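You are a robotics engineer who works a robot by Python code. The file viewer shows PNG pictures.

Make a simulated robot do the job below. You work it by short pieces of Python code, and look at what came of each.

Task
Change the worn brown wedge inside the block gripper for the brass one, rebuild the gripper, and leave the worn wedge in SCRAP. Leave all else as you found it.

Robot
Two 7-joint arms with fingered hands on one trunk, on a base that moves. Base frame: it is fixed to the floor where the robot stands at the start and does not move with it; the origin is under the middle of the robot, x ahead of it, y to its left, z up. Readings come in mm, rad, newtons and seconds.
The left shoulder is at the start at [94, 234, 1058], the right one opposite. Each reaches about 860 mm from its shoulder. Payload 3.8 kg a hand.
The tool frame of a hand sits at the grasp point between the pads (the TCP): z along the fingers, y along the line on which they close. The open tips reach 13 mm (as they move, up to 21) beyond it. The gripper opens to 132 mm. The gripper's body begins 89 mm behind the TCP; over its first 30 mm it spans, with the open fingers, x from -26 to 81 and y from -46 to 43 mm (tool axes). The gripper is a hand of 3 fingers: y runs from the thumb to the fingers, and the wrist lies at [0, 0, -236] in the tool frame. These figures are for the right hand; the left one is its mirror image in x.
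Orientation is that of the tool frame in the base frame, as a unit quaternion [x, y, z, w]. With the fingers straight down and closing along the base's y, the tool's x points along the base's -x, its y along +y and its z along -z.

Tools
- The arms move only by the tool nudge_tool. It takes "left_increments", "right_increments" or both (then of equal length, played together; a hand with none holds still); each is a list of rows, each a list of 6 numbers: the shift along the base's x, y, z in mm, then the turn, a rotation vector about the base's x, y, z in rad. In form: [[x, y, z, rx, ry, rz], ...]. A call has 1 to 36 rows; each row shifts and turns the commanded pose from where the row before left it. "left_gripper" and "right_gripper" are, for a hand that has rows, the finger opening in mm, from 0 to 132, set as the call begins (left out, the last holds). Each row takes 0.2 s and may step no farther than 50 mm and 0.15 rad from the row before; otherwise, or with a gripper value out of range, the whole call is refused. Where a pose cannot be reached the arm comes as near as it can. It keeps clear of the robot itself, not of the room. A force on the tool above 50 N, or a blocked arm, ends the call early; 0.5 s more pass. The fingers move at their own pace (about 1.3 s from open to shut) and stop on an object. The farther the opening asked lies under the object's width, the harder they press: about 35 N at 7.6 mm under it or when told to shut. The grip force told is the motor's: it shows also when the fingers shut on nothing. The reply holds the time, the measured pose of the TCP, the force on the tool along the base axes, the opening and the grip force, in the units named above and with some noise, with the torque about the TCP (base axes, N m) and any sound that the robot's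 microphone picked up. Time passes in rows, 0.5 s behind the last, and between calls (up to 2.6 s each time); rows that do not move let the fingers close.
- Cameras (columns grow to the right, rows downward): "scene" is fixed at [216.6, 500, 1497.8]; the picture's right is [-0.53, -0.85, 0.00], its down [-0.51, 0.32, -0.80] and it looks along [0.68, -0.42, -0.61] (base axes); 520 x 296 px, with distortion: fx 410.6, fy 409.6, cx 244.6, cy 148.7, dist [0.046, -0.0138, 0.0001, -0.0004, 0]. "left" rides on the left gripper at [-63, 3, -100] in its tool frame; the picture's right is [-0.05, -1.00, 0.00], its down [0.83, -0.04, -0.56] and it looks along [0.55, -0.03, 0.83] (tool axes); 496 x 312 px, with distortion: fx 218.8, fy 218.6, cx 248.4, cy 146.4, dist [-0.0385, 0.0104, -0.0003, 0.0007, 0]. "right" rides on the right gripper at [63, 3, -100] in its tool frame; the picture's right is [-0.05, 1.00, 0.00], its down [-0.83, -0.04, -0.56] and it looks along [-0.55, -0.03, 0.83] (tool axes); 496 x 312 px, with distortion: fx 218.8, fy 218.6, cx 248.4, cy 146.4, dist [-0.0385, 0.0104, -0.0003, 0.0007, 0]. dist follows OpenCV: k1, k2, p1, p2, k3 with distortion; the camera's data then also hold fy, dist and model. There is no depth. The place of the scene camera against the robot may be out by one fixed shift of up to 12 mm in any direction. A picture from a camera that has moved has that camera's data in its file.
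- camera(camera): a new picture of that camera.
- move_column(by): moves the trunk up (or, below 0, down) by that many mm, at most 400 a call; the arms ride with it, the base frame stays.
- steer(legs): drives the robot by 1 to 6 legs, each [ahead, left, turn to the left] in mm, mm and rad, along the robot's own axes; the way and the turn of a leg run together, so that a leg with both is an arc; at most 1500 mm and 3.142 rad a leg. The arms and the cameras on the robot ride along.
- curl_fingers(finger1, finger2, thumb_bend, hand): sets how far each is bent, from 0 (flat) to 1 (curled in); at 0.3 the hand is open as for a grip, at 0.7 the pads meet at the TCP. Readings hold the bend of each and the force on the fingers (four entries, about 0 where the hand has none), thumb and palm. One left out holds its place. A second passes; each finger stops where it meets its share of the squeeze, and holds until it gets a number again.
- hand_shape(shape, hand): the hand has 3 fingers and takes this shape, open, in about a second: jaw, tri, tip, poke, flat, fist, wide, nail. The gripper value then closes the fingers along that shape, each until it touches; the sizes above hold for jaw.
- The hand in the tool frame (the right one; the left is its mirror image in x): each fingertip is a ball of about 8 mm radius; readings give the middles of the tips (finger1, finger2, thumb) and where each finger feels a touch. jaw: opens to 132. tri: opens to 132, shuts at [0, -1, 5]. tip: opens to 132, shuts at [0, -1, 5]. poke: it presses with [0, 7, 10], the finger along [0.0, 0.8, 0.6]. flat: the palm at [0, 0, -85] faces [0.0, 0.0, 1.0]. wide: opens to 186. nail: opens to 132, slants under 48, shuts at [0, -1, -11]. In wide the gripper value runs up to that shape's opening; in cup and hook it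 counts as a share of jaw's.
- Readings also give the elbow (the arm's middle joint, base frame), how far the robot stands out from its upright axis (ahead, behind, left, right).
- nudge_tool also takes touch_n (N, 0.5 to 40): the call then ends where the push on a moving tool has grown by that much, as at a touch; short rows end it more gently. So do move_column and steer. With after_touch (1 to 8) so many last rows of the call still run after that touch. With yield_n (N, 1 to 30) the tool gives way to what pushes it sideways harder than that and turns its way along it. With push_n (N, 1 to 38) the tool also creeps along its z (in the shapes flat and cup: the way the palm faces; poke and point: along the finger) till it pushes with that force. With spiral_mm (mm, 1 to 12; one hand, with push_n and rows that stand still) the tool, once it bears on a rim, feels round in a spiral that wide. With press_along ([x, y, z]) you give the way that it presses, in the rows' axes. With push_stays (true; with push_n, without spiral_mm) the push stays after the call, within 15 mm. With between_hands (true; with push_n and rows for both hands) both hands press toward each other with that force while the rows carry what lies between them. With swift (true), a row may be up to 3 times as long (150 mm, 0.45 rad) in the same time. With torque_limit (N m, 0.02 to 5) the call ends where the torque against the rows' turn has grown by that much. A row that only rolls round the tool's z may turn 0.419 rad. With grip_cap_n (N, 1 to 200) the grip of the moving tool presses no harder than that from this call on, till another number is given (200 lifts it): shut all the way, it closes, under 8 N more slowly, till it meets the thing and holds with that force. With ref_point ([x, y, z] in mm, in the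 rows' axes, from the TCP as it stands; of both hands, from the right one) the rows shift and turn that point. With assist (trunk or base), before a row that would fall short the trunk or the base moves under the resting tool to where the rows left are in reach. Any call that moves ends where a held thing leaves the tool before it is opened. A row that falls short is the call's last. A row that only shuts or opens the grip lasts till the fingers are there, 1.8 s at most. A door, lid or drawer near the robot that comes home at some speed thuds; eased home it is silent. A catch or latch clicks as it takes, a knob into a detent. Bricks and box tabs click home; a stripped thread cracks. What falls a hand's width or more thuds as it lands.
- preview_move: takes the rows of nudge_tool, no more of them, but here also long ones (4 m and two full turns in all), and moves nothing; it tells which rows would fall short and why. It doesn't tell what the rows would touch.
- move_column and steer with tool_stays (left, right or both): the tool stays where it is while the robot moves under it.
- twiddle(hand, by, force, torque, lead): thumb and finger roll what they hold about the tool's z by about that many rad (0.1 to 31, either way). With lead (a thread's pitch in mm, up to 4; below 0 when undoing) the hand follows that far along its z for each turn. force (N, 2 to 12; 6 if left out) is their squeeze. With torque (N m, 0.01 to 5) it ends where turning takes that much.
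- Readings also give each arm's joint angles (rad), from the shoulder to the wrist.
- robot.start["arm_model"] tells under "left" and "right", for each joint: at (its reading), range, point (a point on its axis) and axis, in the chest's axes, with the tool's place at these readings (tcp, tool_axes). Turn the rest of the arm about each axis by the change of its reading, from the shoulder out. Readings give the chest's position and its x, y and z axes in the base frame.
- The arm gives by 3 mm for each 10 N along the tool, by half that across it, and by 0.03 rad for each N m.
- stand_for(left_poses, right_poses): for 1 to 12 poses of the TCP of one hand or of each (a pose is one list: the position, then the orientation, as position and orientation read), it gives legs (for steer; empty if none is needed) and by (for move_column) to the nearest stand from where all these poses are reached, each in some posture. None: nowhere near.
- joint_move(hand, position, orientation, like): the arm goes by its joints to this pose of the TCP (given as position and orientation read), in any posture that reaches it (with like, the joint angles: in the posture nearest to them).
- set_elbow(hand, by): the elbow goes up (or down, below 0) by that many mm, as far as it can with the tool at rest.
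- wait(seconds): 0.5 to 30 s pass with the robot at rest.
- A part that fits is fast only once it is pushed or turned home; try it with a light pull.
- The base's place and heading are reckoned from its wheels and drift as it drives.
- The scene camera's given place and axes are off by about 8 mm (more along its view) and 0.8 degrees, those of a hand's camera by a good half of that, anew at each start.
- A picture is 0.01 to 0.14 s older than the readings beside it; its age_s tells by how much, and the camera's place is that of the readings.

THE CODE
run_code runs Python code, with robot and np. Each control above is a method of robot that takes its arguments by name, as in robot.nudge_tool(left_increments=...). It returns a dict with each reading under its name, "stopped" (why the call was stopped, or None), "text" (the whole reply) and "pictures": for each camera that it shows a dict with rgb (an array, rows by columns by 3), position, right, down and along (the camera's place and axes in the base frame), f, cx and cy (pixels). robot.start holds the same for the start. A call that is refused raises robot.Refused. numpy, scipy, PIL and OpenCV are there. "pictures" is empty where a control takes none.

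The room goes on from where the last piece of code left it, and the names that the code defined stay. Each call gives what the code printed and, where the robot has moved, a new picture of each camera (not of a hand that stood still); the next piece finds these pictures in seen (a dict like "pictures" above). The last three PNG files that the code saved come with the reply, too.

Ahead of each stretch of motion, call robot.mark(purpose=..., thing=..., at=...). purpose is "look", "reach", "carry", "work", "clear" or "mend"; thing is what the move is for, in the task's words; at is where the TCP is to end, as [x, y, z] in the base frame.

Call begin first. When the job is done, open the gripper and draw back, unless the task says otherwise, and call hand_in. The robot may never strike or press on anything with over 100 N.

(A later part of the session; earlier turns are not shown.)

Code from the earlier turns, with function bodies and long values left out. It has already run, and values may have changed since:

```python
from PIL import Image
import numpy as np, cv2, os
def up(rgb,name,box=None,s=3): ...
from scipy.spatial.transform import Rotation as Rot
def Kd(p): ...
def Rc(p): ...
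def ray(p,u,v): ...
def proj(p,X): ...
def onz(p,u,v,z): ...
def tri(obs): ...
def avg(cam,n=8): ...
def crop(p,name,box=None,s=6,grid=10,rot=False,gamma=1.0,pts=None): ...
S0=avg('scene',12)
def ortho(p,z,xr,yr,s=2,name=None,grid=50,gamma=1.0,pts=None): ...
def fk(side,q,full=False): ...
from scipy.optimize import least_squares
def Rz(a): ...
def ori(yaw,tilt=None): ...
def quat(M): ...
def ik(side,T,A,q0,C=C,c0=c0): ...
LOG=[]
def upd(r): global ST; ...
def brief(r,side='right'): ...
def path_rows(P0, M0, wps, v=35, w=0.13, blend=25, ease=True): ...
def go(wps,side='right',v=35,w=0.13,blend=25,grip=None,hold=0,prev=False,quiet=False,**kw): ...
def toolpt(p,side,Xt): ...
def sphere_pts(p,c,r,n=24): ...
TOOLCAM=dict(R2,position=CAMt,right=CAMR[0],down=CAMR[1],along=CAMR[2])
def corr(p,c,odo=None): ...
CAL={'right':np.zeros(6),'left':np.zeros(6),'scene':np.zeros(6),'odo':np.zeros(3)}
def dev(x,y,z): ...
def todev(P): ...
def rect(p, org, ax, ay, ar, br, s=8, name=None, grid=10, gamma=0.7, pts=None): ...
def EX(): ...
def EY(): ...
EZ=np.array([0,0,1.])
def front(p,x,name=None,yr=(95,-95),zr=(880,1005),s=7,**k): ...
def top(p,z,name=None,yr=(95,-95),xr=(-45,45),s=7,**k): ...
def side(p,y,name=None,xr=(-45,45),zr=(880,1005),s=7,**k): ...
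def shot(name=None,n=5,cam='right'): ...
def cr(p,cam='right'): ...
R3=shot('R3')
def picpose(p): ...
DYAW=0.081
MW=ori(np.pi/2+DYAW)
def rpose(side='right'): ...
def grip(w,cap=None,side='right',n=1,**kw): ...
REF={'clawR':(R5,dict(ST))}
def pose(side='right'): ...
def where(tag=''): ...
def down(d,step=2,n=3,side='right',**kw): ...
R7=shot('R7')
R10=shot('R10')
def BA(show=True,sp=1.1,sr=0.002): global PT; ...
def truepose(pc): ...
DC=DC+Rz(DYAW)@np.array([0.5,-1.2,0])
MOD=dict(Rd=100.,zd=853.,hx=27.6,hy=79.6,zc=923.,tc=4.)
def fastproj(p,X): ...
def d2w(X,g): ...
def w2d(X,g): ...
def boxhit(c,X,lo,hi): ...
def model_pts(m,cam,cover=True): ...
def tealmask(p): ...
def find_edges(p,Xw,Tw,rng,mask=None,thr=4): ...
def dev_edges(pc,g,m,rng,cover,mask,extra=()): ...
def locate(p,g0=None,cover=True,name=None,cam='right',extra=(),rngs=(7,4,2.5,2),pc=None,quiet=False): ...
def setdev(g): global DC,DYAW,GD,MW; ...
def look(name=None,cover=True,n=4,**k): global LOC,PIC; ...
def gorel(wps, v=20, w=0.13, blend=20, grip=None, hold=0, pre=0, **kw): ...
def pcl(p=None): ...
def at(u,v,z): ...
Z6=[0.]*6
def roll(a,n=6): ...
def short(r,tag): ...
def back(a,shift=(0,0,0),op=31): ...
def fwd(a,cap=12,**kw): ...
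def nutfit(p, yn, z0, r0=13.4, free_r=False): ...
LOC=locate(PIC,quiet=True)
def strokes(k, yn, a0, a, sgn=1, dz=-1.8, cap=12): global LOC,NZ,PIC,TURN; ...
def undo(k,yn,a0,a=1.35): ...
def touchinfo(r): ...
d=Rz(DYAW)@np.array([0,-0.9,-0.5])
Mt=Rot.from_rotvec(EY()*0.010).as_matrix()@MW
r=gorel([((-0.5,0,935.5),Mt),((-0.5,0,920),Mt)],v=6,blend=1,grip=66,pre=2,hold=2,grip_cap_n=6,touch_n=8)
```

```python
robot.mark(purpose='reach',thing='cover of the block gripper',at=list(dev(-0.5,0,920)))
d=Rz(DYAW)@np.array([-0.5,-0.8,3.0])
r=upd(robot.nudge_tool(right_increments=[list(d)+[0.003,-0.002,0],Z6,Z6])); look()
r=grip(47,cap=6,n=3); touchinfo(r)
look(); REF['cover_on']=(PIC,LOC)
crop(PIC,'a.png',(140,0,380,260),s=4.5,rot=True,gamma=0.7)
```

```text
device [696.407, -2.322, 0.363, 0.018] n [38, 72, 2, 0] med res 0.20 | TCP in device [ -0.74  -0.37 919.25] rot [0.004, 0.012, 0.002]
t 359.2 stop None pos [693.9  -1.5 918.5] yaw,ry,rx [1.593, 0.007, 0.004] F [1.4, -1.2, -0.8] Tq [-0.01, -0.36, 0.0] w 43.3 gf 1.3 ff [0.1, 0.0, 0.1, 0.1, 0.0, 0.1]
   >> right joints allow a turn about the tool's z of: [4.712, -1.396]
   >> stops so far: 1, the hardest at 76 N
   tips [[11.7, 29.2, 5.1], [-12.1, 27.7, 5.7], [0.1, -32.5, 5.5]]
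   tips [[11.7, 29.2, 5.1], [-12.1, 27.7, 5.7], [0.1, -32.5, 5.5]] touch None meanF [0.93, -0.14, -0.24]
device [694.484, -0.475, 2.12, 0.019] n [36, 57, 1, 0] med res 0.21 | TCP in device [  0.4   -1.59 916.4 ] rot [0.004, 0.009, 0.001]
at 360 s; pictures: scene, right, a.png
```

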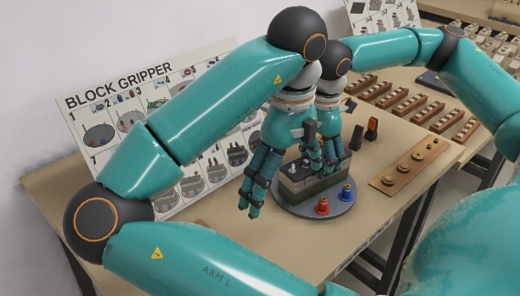

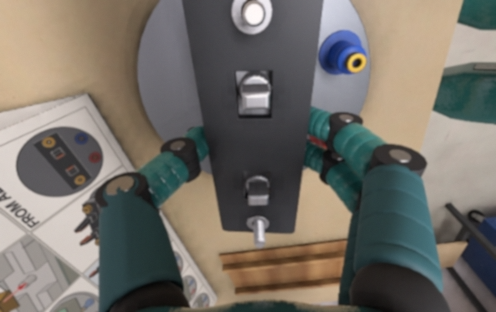

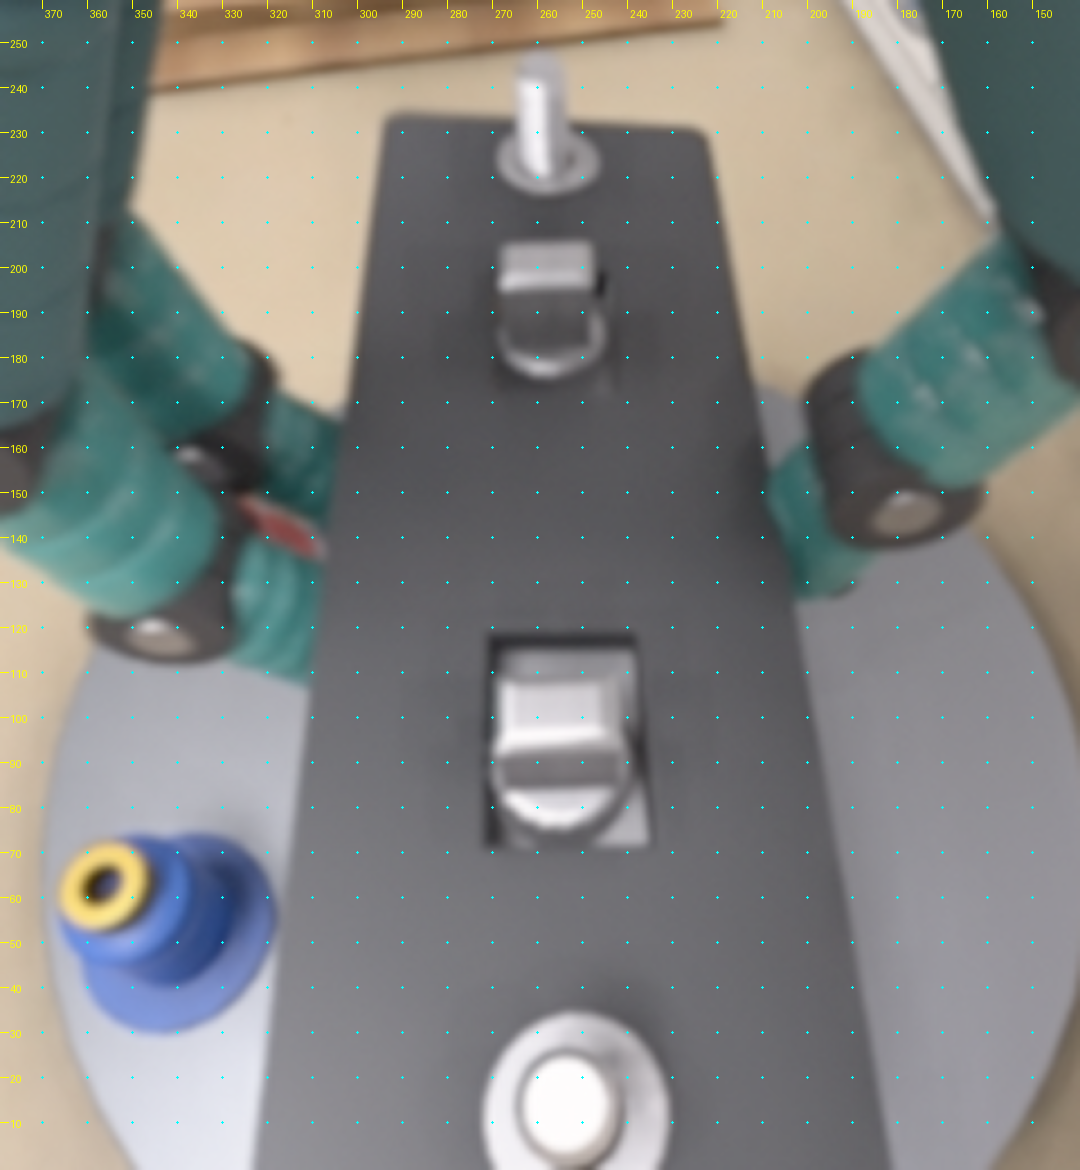

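```python
def platefit(p,x0=None,name=None,pc=None,show=True):
    # pose of the cover's top face in the tool frame-independent gripper frame: x,y,z,rx,ry,rz
    pc=pcl(p) if pc is None else pc; g=np.array([DC[0],DC[1],0,DYAW]); mask=tealmask(p)
    X=[];T=[]
    for sx in(-1,1):
        y=np.linspace(-73,73,50); X.append(np.stack([0*y+sx*MOD['hx'],y,0*y],1)); T.append(np.tile([0,1.,0],(50,1)))
    x=np.r_[np.linspace(-23,-8,8),np.linspace(8,23,8)]; X.append(np.stack([x,0*x+MOD['hy']-0.6,0*x],1)); T.append(np.tile([1.,0,0],(16,1)))
    X=np.vstack(X);T=np.vstack(T)
    x=np.array([0,0,923,0,0,0.] if x0 is None else x0,float); xi=x.copy()
    W=lambda x,X: d2w(X@Rot.from_rotvec(x[3:]).as_matrix().T+x[:3],g)
    for rng in(8,5,3,2):
        e,n,ok=find_edges(pc,W(x,X),W(x,X+T)-W(x,X),rng,mask)
        f=lambda x: np.r_[(((fastproj(pc,W(x,X))-e)*n).sum(1))[ok]/0.3,(x-xi)/[10,3,10,.3,.3,.3]]
        r=least_squares(f,x,loss='cauchy',f_scale=2,x_scale='jac'); x=r.x
    if show: print('plate',x[:3],np.round(x[3:],3).tolist(),'n',ok.sum(),'res %.2f'%(np.median(np.abs(r.fun))*.3))
    if name: crop(p,name,(140,0,380,260),s=4.5,rot=True,gamma=0.7,pts=fastproj(pc,W(x,X))[ok])
    return x
PIC=shot(); pc=cr(PIC); pc['position']=pc['position']-np.array([0,0,0.4])
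setdev([696.2,-2.2,0,0.018])
x=platefit(PIC,name='a.png',pc=pc)
print(todev(truepose(pc)[0]))
r=upd(robot.wait(seconds=0.5)); brief(r); touchinfo(r)
```

```text
plate [  0.15   0.32 925.62] [-0.004, 0.092, -0.001] n 87 res 0.04
[ -0.05  -0.11 918.29]
t 364.5 stop None pos [693.9  -1.3 918.8] yaw,ry,rx [1.593, 0.007, 0.004] F [2.5, -0.1, -0.6] Tq [0.01, -0.26, 0.07] w 45.5 gf 1.6 ff [0.0, 0.0, 0.1, 0.1, 0.0, 0.0]
   >> stops so far: 1, the hardest at 76 N
   tips [[11.7, 29.2, 5.1], [-12.2, 28.9, 4.8], [0.1, -33.2, 3.9]] touch None meanF [2.02, -0.41, -0.33]
at 365 s; pictures: scene, a.png
```

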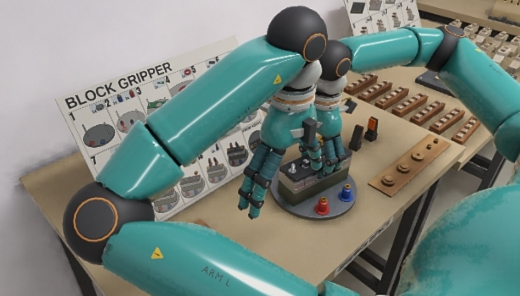

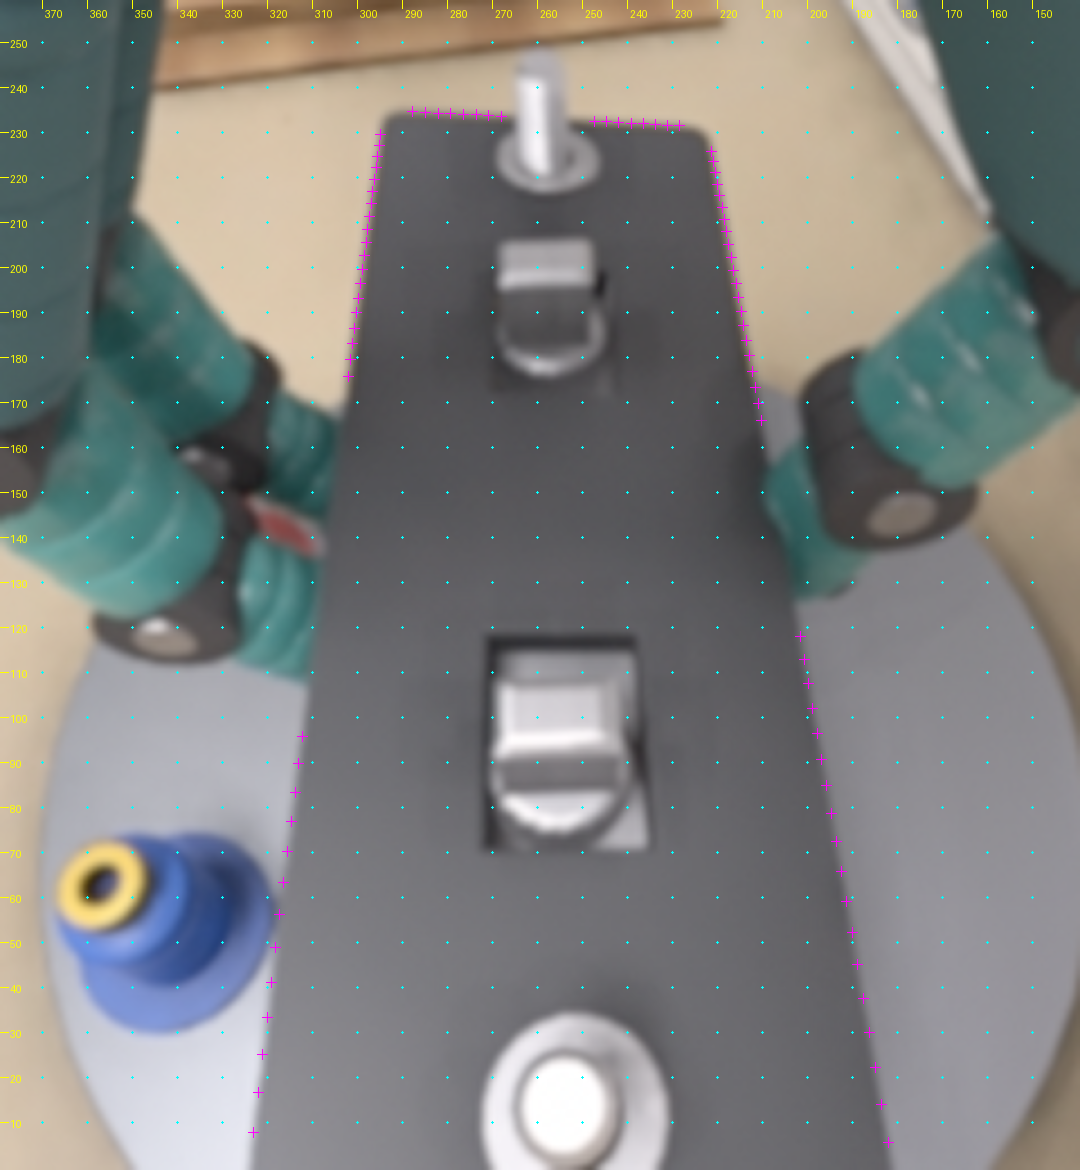

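```python
robot.mark(purpose='work',thing='cover of the block gripper',at=list(dev(0,0,950)))
GFIX=np.array([696.2,-2.2,0,0.018])
def discloc(p,g0=GFIX):
    # hand camera against the gripper's base disc only (cover lifted)
    pc=cr(p); g=np.array(g0,float); mask=tealmask(p)
    for rng in(5,3,2):
        c,e,n,ok=dev_edges(pc,g,MOD,rng,True,mask,[([-34,-86,915],[34,86,CZ+4])]); X,_,G=model_pts(MOD,c,True); ok&=G==0
        f=lambda x: np.r_[(((fastproj(pc,d2w(X,np.r_[x,g0[3]]))-e)*n).sum(1))[ok]/0.3,(x[:2]-g0[:2])/3,(x[2]-0.5)/1.2]
        g[:3]=least_squares(f,g[:3],loss='cauchy',f_scale=1.5).x
    pc['position']=pc['position']-(g[:3]-g0[:3]); return pc
CZ=926; PX=x.copy()
def plook(name='a.png'):
    global PIC,PX,CZ,PCC
    PIC=shot(); PCC=discloc(PIC); P,M=truepose(PCC); PX=platefit(PIC,PX,name,pc=PCC); CZ=PX[2]
    print('   tcp',todev(P),np.round(Rot.from_matrix(M@MW.T).as_rotvec(),3).tolist())
rv=EY()*-0.02
r=upd(robot.nudge_tool(right_increments=[[0,0,0.7]+list(rv)]*3+[Z6]*3,touch_n=6)); brief(r); touchinfo(r); plook()
```

```text
t 366.2 stop stopped in row 5 (right hand): the force on the tool changed by as much as was asked; the commanded pose now lies on the row's line, as far along as the tool got pos [694.8  -0.9 922.2] yaw,ry,rx [1.594, -0.065, 0.004] F [0.7, 0.9, -1.1] Tq [0.0, 0.01, -0.01] w 47.6 gf 1.2 ff [0.1, 0.0, 0.0, 0.0, 0.2, 0.1]
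   >> right joints allow a turn about the tool's z of: [4.538, -1.396]
   >> stops so far: 1, the hardest at 76 N
   >> stopped in row 5 (right hand): the force on the tool changed by as much as was asked; the commanded pose now lies on the row's line, as far along as the tool got
   tips [[11.2, 30.1, 6.1], [-12.2, 31.1, 5.3], [0.5, -34.7, 3.8]] touch None meanF [2.18, -0.67, -2.46]
plate [  0.34   0.17 925.53] [-0.005, 0.09, 0.001] n 88 res 0.04
   tcp [  0.65  -0.25 921.57] [0.003, -0.065, 0.004]
at 367 s; pictures: scene, right, a.png
```

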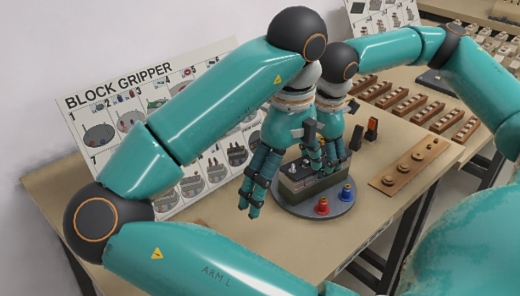

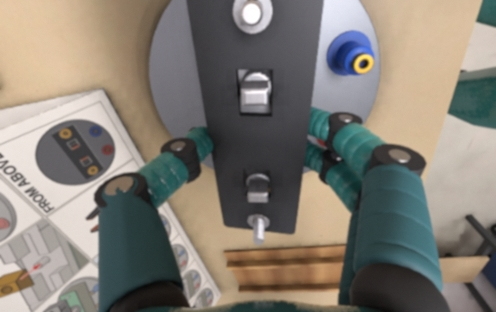

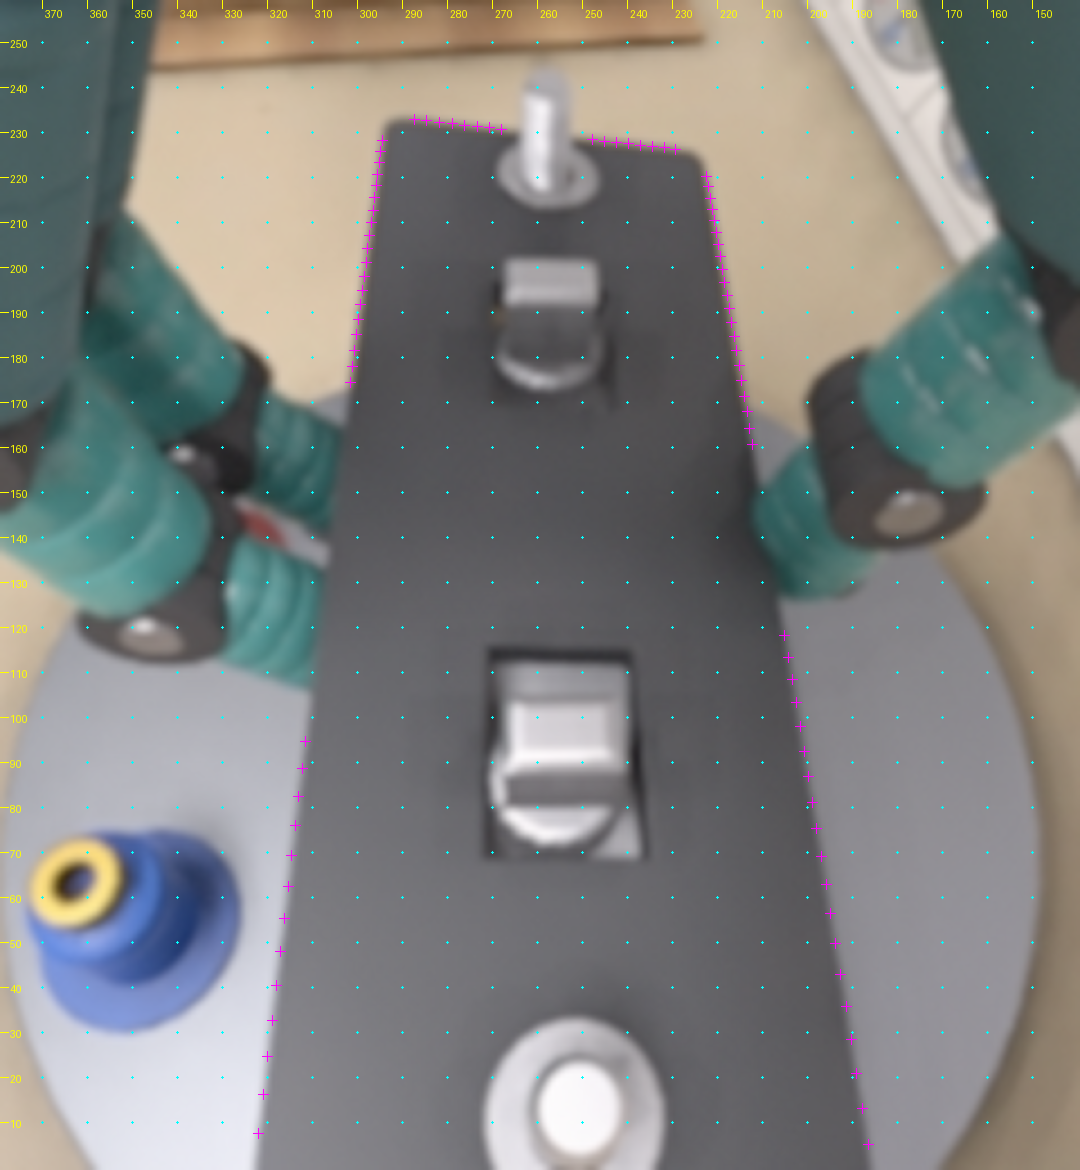

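```python
robot.mark(purpose='mend',thing='cover of the block gripper',at=list(dev(-0.5,0,921.6)))
P,M=truepose(PCC); Mt=Rot.from_rotvec(EY()*0.015).as_matrix()@MW
rows=[Z6]+path_rows(P,M,[(dev(-0.5,0,921.6),Mt)],v=5,w=0.03)+[Z6]*2
r=upd(robot.nudge_tool(right_increments=rows,right_gripper=62)); brief(r); touchinfo(r)
PX=np.array([0,0,924,0,0.04,0.]); plook(); look()
```

```text
t 369.6 stop None pos [692.4  -0.9 922.2] yaw,ry,rx [1.593, 0.017, -0.003] F [0.1, 0.2, -0.4] Tq [-0.01, -0.03, 0.0] w 61.2 gf 0.1 ff [0.1, 0.0, 0.0, 0.1, 0.0, 0.0]
   >> right joints allow a turn about the tool's z of: [4.712, -1.396]
   >> stops so far: 1, the hardest at 76 N
   tips [[11.8, 37.5, 4.9], [-11.6, 37.9, 5.0], [0.5, -39.8, 3.5]] touch None meanF [-0.51, 0.38, -0.12]
plate [  0.01   0.29 923.35] [-0.007, 0.003, -0.002] n 97 res 0.06
   tcp [ -1.    -0.27 921.96] [-0.005, 0.016, 0.001]
device [695.911, -2.787, 0.011, 0.016] n [38, 65, 2, 0] med res 0.18 | TCP in device [ -0.98  -0.33 921.67] rot [-0.005, 0.016, 0.002]
at 370 s; pictures: scene, right, a.png
```

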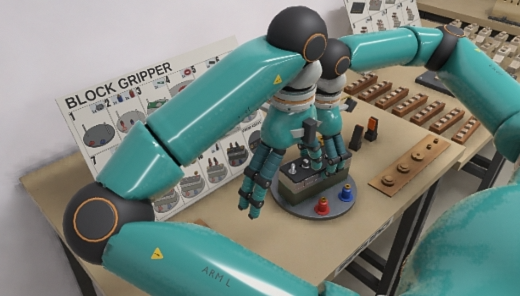

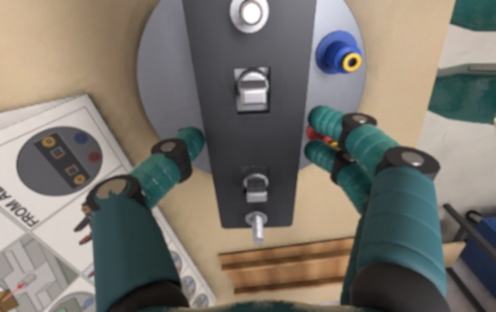

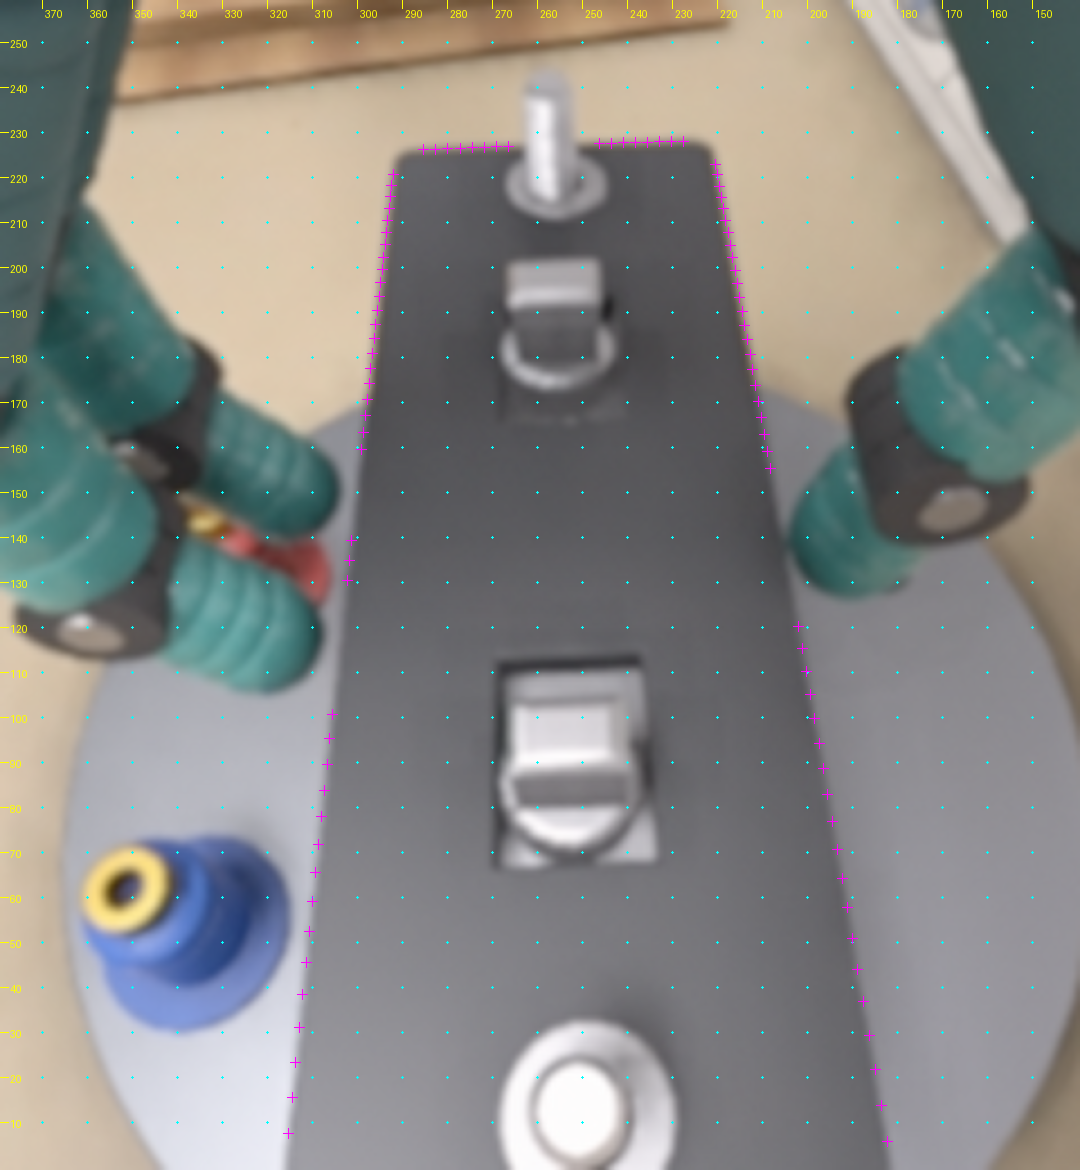

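```python
robot.mark(purpose='work',thing='cover of the block gripper',at=list(dev(0,0,950)))
setdev(GFIX)
r=grip(48,cap=7,n=3); touchinfo(r); plook(None); REF['cover_on']=(PIC,PCC,PX.copy())
if r['right_gripper_width']>49.5 and abs(PX[4])<0.03:
    r=upd(robot.nudge_tool(right_increments=[[0,0,1.5,0,0,0]]*4+[Z6]*2,touch_n=5)); brief(r); touchinfo(r); PX[2]+=6; plook()
```

```text
t 370.8 stop None pos [692.5  -0.9 922. ] yaw,ry,rx [1.593, 0.017, -0.003] F [-0.5, 0.2, -0.5] Tq [0.0, 0.0, -0.04] w 51.0 gf 7.3 ff [3.3, 3.3, 0.0, 0.1, 6.9, 0.1]
   >> right joints allow a turn about the tool's z of: [4.712, -1.396]
   >> stops so far: 1, the hardest at 76 N
   tips [[11.6, 34.1, 5.6], [-12.1, 33.8, 4.9], [-0.4, -35.8, 4.8]]
   tips [[11.6, 34.1, 5.6], [-12.1, 33.8, 4.9], [-0.4, -35.8, 4.8]] touch [[11.5, 28.9, 4.2], [-11.6, 28.1, 4.2], [0.4, -27.4, 3.0]] meanF [-0.05, 0.07, 0.33]
plate [ -0.72   0.41 923.38] [-0.008, 0.003, -0.001] n 87 res 0.04
   tcp [ -0.99  -0.26 921.82] [-0.005, 0.016, 0.001]
t 372.1 stop stopped in row 4 (right hand): the force on the tool changed by as much as was asked; the commanded pose now lies on the row's line, as far along as the tool got pos [692.6  -0.5 933.8] yaw,ry,rx [1.591, 0.014, -0.0] F [-0.2, -0.9, 11.3] Tq [-0.05, -0.06, 0.01] w 44.1 gf 4.2 ff [0.1, 0.0, 0.0, 0.0, 0.2, 0.0]
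   >> right joints allow a turn about the tool's z of: [4.712, -1.396]
   >> stops so far: 1, the hardest at 76 N
   >> stopped in row 4 (right hand): the force on the tool changed by as much as was asked; the commanded pose now lies on the row's line, as far along as the tool got
   tips [[11.7, 27.9, 3.8], [-12.0, 28.7, 3.6], [0.3, -28.0, 2.8]] touch None meanF None
plate [ -0.18   1.11 922.92] [-0.01, 0.005, -0.004] n 82 res 0.05
   tcp [ -1.     1.3  934.15] [-0.001, 0.012, 0.003]
at 372 s; pictures: scene, right, a.png
```

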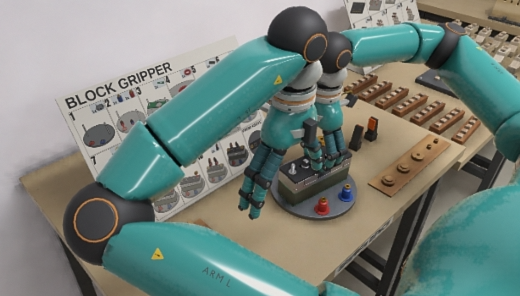

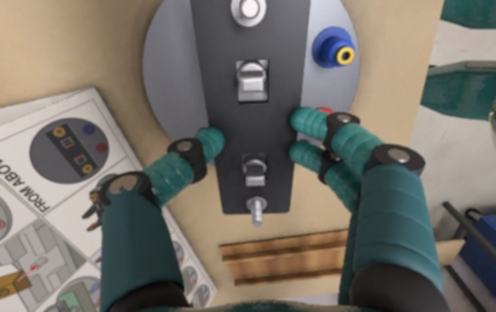

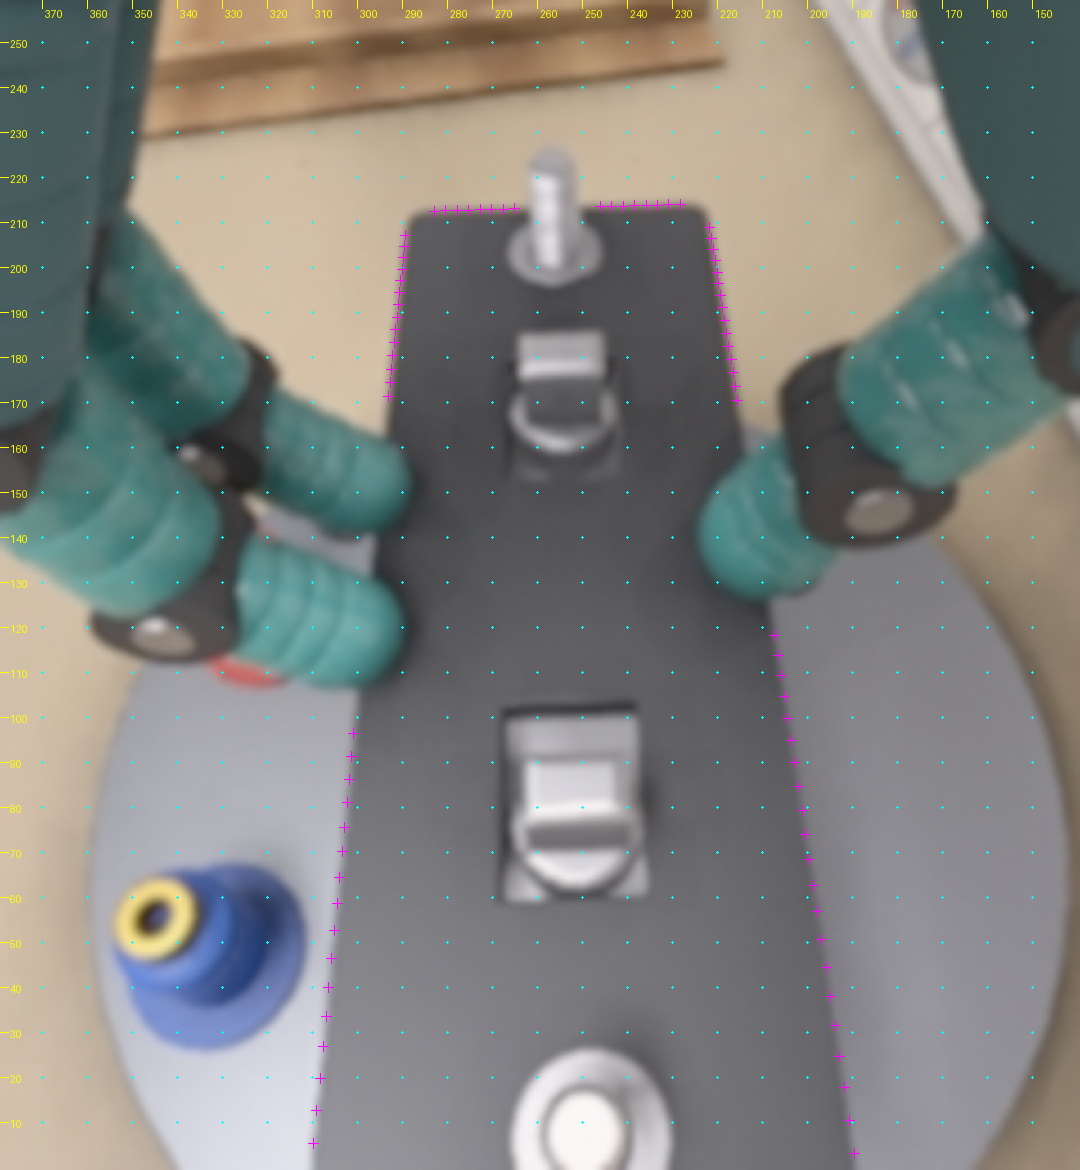

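```python
print(LOG[-1]['text'])
r=upd(robot.wait(seconds=0.5)); brief(r); touchinfo(r); plook(None)
tc=corr(TOOLCAM,CAL['right'])
def onx(u,v,x):
    o,d=ray(tc,u,v); return o+d*(x-o[0])/d[0]
print('opening 43: finger1 distal joint',onx(345,119.5,21),' thumb',onx(183,145,10), 'mid joints', onx(410,155,23), onx(122,183,12))
crop(PIC,'a.png',(90,90,430,230),s=4.5,rot=True,gamma=0.7)
```

```text
time_s: 372.1
left_position: [569.4, 185.7, 1049.0]
left_orientation: [-0.077, 0.997, 0.0, 0.0]
left_wrist_force: [-0.3, 0.4, 0.4]
left_wrist_torque: [-0.04, 0.04, 0.02]
left_gripper_width: 131.9
left_gripper_force: 0.1
left_shape: jaw
left_bend: [0.3, 0.3, 0.3]
left_finger forces: [0.0, 0.0, 0.2, 0.1, 0.0, 0.0]
left_fingertips: [[-11.7, 73.4, 5.1], [12.0, 74.5, 5.1], [0.0, -74.4, 4.4]]
left_joint angles: [2.157, 1.03, -0.742, 2.079, -1.009, 2.011, 0.157]
left_elbow: [548.9, 447.5, 1144.7]
right_position: [692.6, -0.5, 933.8]
right_orientation: [0.714, -0.7, -0.005, 0.005]
right_wrist_force: [-0.2, -0.9, 11.3]
right_wrist_torque: [-0.05, -0.06, 0.01]
right_gripper_width: 44.1
right_gripper_force: 4.2
right_shape: jaw
right_bend: [0.58, 0.58, 0.57]
right_finger forces: [0.1, 0.0, 0.0, 0.0, 0.2, 0.0]
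right_fingertips: [[11.7, 27.9, 3.8], [-12.0, 28.7, 3.6], [0.3, -28.0, 2.8]]
right_joint angles: [2.105, 1.014, -1.145, 1.934, 1.833, -1.719, -1.583]
right_elbow: [669.8, -298.7, 1118.0]
right joints allow a turn about the tool's z of: [4.712, -1.396]
trunk travel left (down, up): [-349.0, 132.0]
robot x, y, heading: [239.0, 15.9, 0.153]
stands out: [517.0, 280.0, 451.0, 436.0]
chest position: [284.7, 25.2, 1047.7]
chest axes: [[0.8637, 0.1331, -0.4861], [-0.1524, 0.9883, -0.0001], [0.4804, 0.0741, 0.8739]]
stops so far: 1, the hardest at 76 N
stopped in row 4 (right hand): the force on the tool changed by as much as was asked; the commanded pose now lies on the row's line, as far along as the tool got
t 372.6 stop None pos [692.1  -0.7 934.3] yaw,ry,rx [1.592, 0.008, -0.0] F [0.5, 0.6, 9.3] Tq [0.01, -0.06, 0.0] w 45.7 gf 1.6 ff [0.0, 0.1, 0.0, 0.0, 0.1, 0.0]
   >> stops so far: 1, the hardest at 76 N
   tips [[12.4, 29.3, 4.9], [-11.8, 29.9, 4.8], [-0.1, -29.6, 3.4]] touch None meanF [-0.02, -0.81, 14.5]
plate [ -0.52   1.19 923.22] [-0.011, 0.003, -0.004] n 84 res 0.05
   tcp [ -1.63   1.17 934.69] [-0.002, 0.008, 0.002]
opening 43: finger1 distal joint [ 21.    42.62 -16.49]  thumb [ 10.   -36.74 -16.96] mid joints [ 23.    53.43 -48.34] [ 12.   -53.46 -46.35]
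at 373 s; pictures: scene, a.png
```

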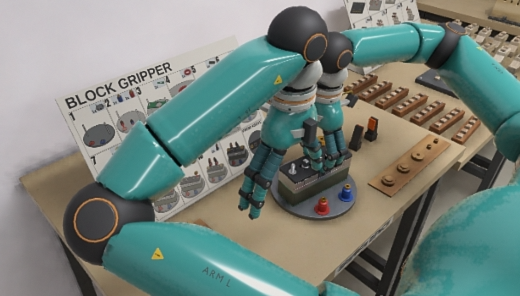

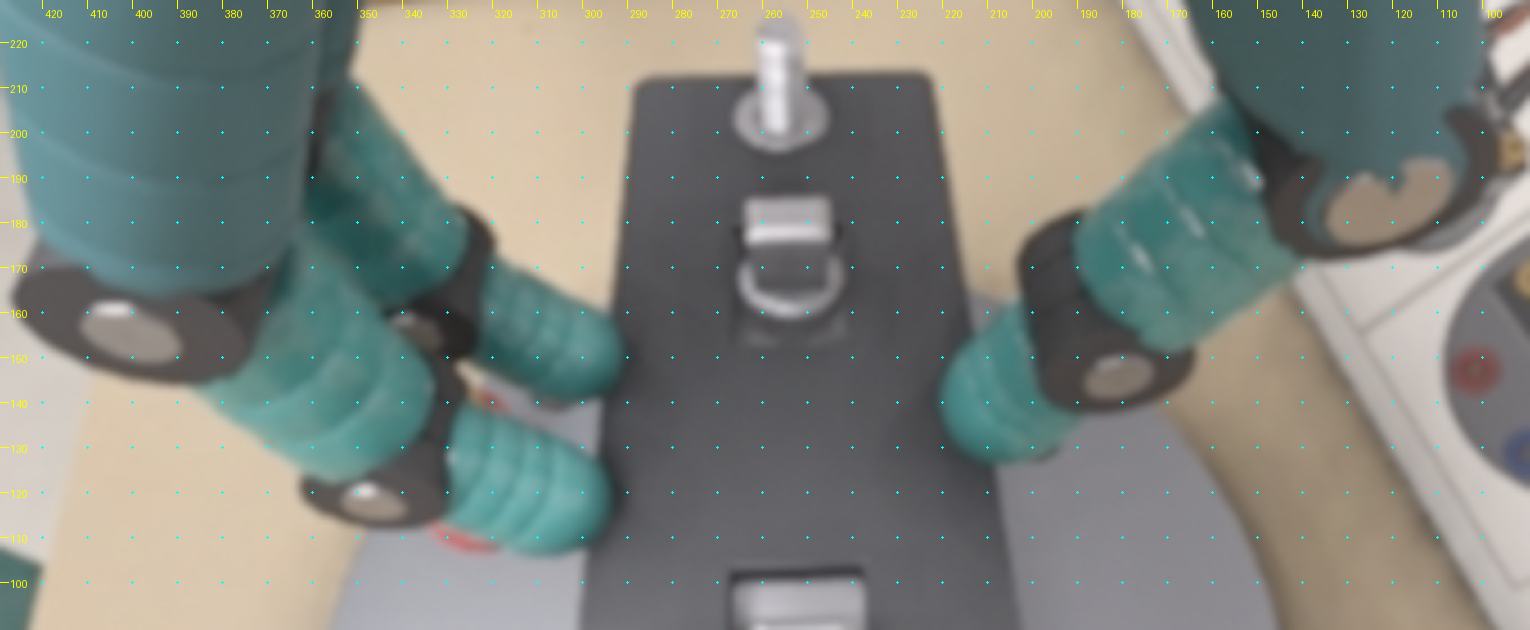

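```python
robot.mark(purpose='mend',thing='cover of the block gripper',at=list(dev(-0.5,0,921.8)))
r=upd(robot.nudge_tool(right_increments=[[0,0,2,0,0,0],Z6,[0,0,-3,0,0,0],[0,0,-3,0,0,0],[0,0,-2,0,0,0],Z6,Z6],right_gripper=61)); brief(r); touchinfo(r); plook(None); look()
```

```text
t 374.2 stop None pos [692.1  -1.6 919.7] yaw,ry,rx [1.593, 0.016, -0.002] F [-0.4, 0.2, -0.2] Tq [0.02, -0.01, 0.03] w 60.7 gf 0.1 ff [0.0, 0.1, 0.0, 0.0, 0.0, 0.0]
   >> right joints allow a turn about the tool's z of: [4.712, -1.396]
   >> stops so far: 1, the hardest at 76 N
   tips [[11.8, 37.4, 4.9], [-12.0, 38.3, 4.8], [0.2, -40.3, 3.9]] touch None meanF [0.04, 0.35, -0.2]
plate [ -0.78   1.08 923.33] [-0.01, 0.002, -0.002] n 93 res 0.05
   tcp [ -1.24   0.7  920.65] [-0.007, 0.017, 0.002]
device [695.22, -2.58, -0.268, 0.015] n [37, 60, 2, 0] med res 0.24 | TCP in device [ -0.53   1.43 920.01] rot [-0.007, 0.017, 0.005]
at 374 s; pictures: scene, right
```

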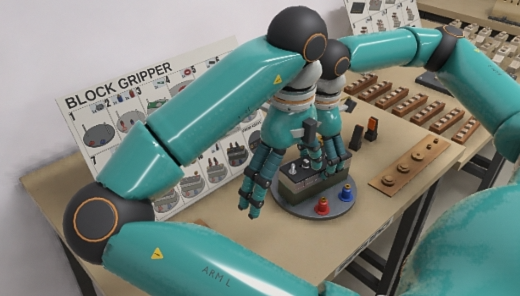

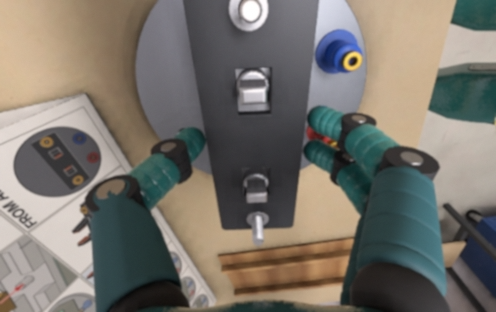

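```python
setdev(GFIX)
robot.mark(purpose='work',thing='cover of the block gripper',at=list(dev(0,0,950)))
d=Rz(DYAW)@np.array([0.3,-0.7,1.4])
r=upd(robot.nudge_tool(right_increments=[list(d)+[0.004,0,0],Z6,Z6])); plook(None)
r=grip(49,cap=7,n=3); touchinfo(r); plook(None)
if r['right_gripper_width']>49.8 and PX[2]<924.3:
    r=grip(45.5,cap=12,n=3); touchinfo(r); plook(None)
if r['right_gripper_width']>49.3 and PX[2]<924.3:
    REF['cover_on']=(PIC,PCC,PX.copy())
    r=upd(robot.nudge_tool(right_increments=[[0,0,1,0,0,0]]*2+[Z6]*3)); brief(r); touchinfo(r); plook()
```

```text
plate [ -0.69   1.18 923.61] [-0.009, 0.004, -0.003] n 94 res 0.06
   tcp [ -0.61  -0.82 922.43] [-0.006, 0.018, 0.001]
t 376.1 stop None pos [694.   -2.7 922.4] yaw,ry,rx [1.593, 0.016, -0.002] F [0.1, 0.0, 0.4] Tq [0.02, -0.02, -0.02] w 52.6 gf 7.0 ff [3.2, 3.2, 0.1, 0.1, 6.2, 0.0]
   >> right joints allow a turn about the tool's z of: [4.712, -1.396]
   >> stops so far: 1, the hardest at 76 N
   tips [[11.7, 34.0, 5.3], [-11.7, 34.6, 4.9], [-0.7, -35.3, 4.1]]
   tips [[11.7, 34.0, 5.3], [-11.7, 34.6, 4.9], [-0.7, -35.3, 4.1]] touch [[11.9, 28.4, 4.4], [-11.0, 28.1, 3.4], [-0.4, -28.5, 2.8]] meanF [-0.46, -0.04, 0.11]
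plate [ -0.37   1.14 923.5 ] [-0.009, 0.005, -0.003] n 90 res 0.04
   tcp [ -0.58  -0.94 922.13] [-0.006, 0.018, 0.001]
t 376.9 stop None pos [693.7  -2.4 926.3] yaw,ry,rx [1.591, 0.016, 0.007] F [0.7, 1.0, 6.6] Tq [-0.1, -0.03, -0.02] w 47.9 gf 11.8 ff [3.3, 3.2, 0.1, 0.0, 7.0, 0.1]
   >> right joints allow a turn about the tool's z of: [4.712, -1.396]
   >> stops so far: 1, the hardest at 76 N
   tips [[12.3, 31.0, 4.6], [-11.3, 30.6, 3.8], [0.0, -31.7, 3.6]]
   tips [[12.3, 31.0, 4.6], [-11.3, 30.6, 3.8], [0.0, -31.7, 3.6]] touch [[11.8, 28.2, 4.6], [-12.3, 28.3, 4.0], [-0.5, -27.7, 3.4]] meanF [0.22, -0.62, 4.96]
plate [  0.08   1.52 923.3 ] [-0.009, 0.004, 0.0] n 86 res 0.05
   tcp [ -0.05  -0.31 926.49] [0.005, 0.018, -0.0]
at 377 s; pictures: scene, right
```

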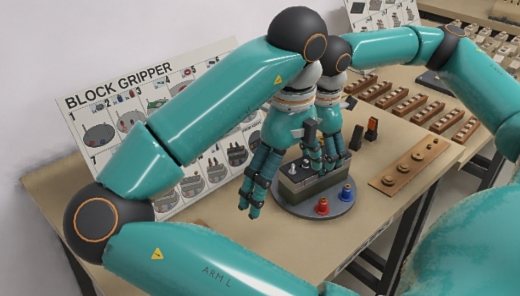

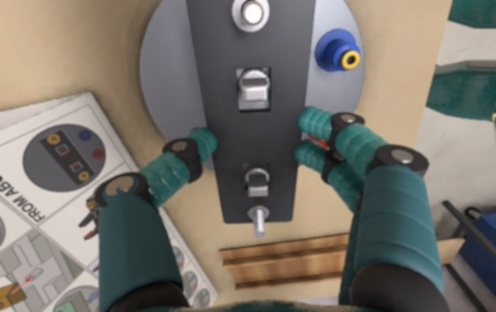

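```python
r=upd(robot.wait(seconds=0.5)); brief(r); touchinfo(r); print(r['right_bend']); plook('a.png')
crop(PIC,'b.png',(170,100,350,190),s=8,rot=True,gamma=0.6,grid=0)
```

```text
t 377.5 stop None pos [693.4  -2.5 926.4] yaw,ry,rx [1.591, 0.016, 0.007] F [-0.3, 0.4, 2.4] Tq [-0.03, 0.0, 0.0] w 47.6 gf 9.8 ff [3.0, 3.0, 0.0, 0.0, 6.4, 0.0]
   >> stops so far: 1, the hardest at 76 N
   tips [[12.3, 31.0, 4.6], [-11.3, 30.6, 3.8], [0.3, -32.5, 3.8]] touch [[11.7, 27.6, 4.0], [-12.7, 27.7, 4.2], [0.0, -27.3, 4.5]] meanF [0.41, -0.72, 8.64]
[0.56, 0.56, 0.56]
plate [  0.01   1.47 923.14] [-0.009, 0.004, 0.001] n 86 res 0.05
   tcp [ -0.29  -0.33 926.31] [0.005, 0.018, 0.0]
at 378 s; pictures: scene, a.png, b.png
```

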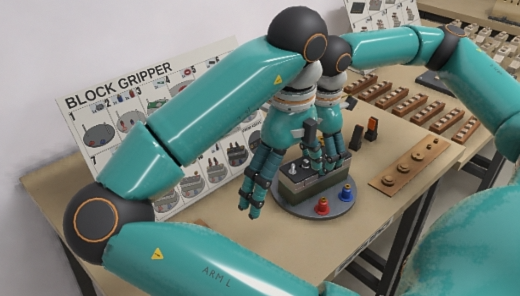

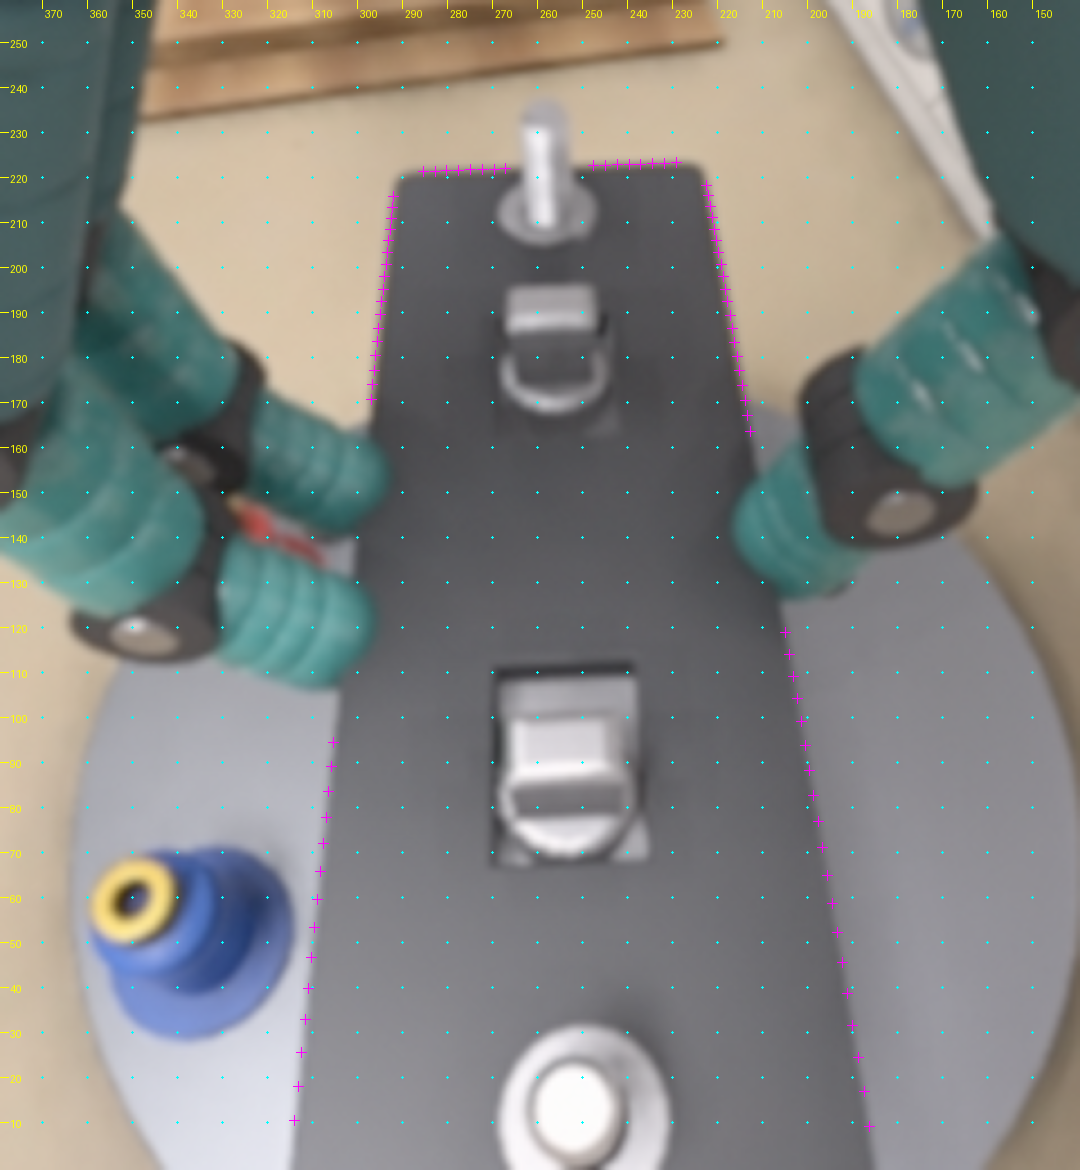

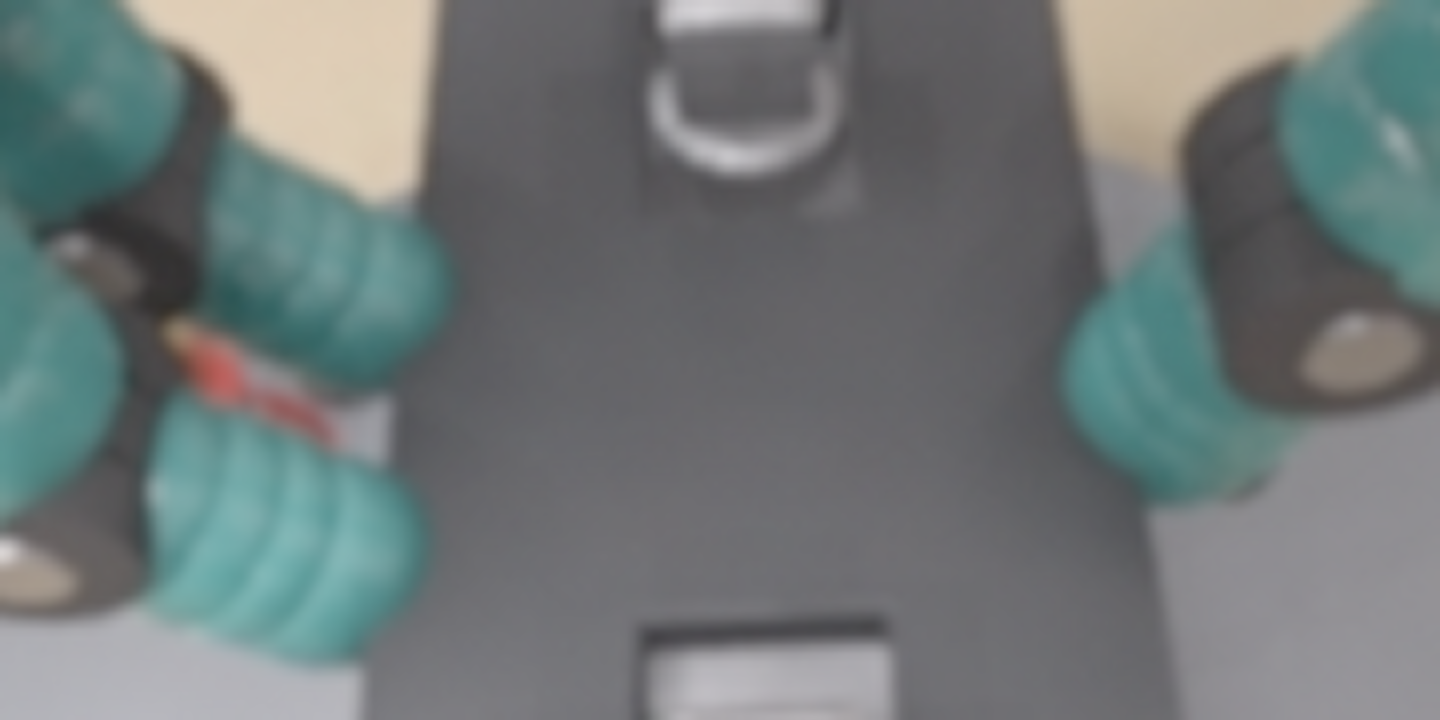

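```python
# sheet plane from the scene picture and the two bottom corners
A_=PT['sheet']; B_=PT['sheetL']; ex=(A_-B_)/np.linalg.norm(A_-B_); W_=np.linalg.norm(A_-B_)
Sc=corr(S0,CAL['scene']); nh=np.cross(ex,[0,0,1.]); nh/=np.linalg.norm(nh); nh=nh if nh[0]>0 else -nh
def ff(x):
    up_=np.cos(x[0])*EZ+np.sin(x[0])*nh
    return np.r_[proj(Sc,B_+x[1]*up_)[0]-[55,98.5],proj(Sc,A_+x[1]*up_)[0]-[235,35.2]]
x=least_squares(ff,[0.4,280]).x; print(x,W_); up_=np.cos(x[0])*EZ+np.sin(x[0])*nh; SH=(B_,ex,up_,W_,x[1])
print('top right',A_+x[1]*up_)
ims=[]
for p in [cr(R3),cr(R10),cr(R7),cr(REF['cover_pre'][0])]:
    ims.append(np.array(rect(p,B_,ex,up_,(200,420),(75,185),s=3.5,grid=0,gamma=1.3)))
Image.fromarray(np.vstack([np.hstack(ims[:2]),np.hstack(ims[2:])])).save('a.png')
```

```text
[  0.51 299.63] 420.3232715045107
top right [ 986.07   16.8  1106.63]
at 378 s; pictures: a.png
```

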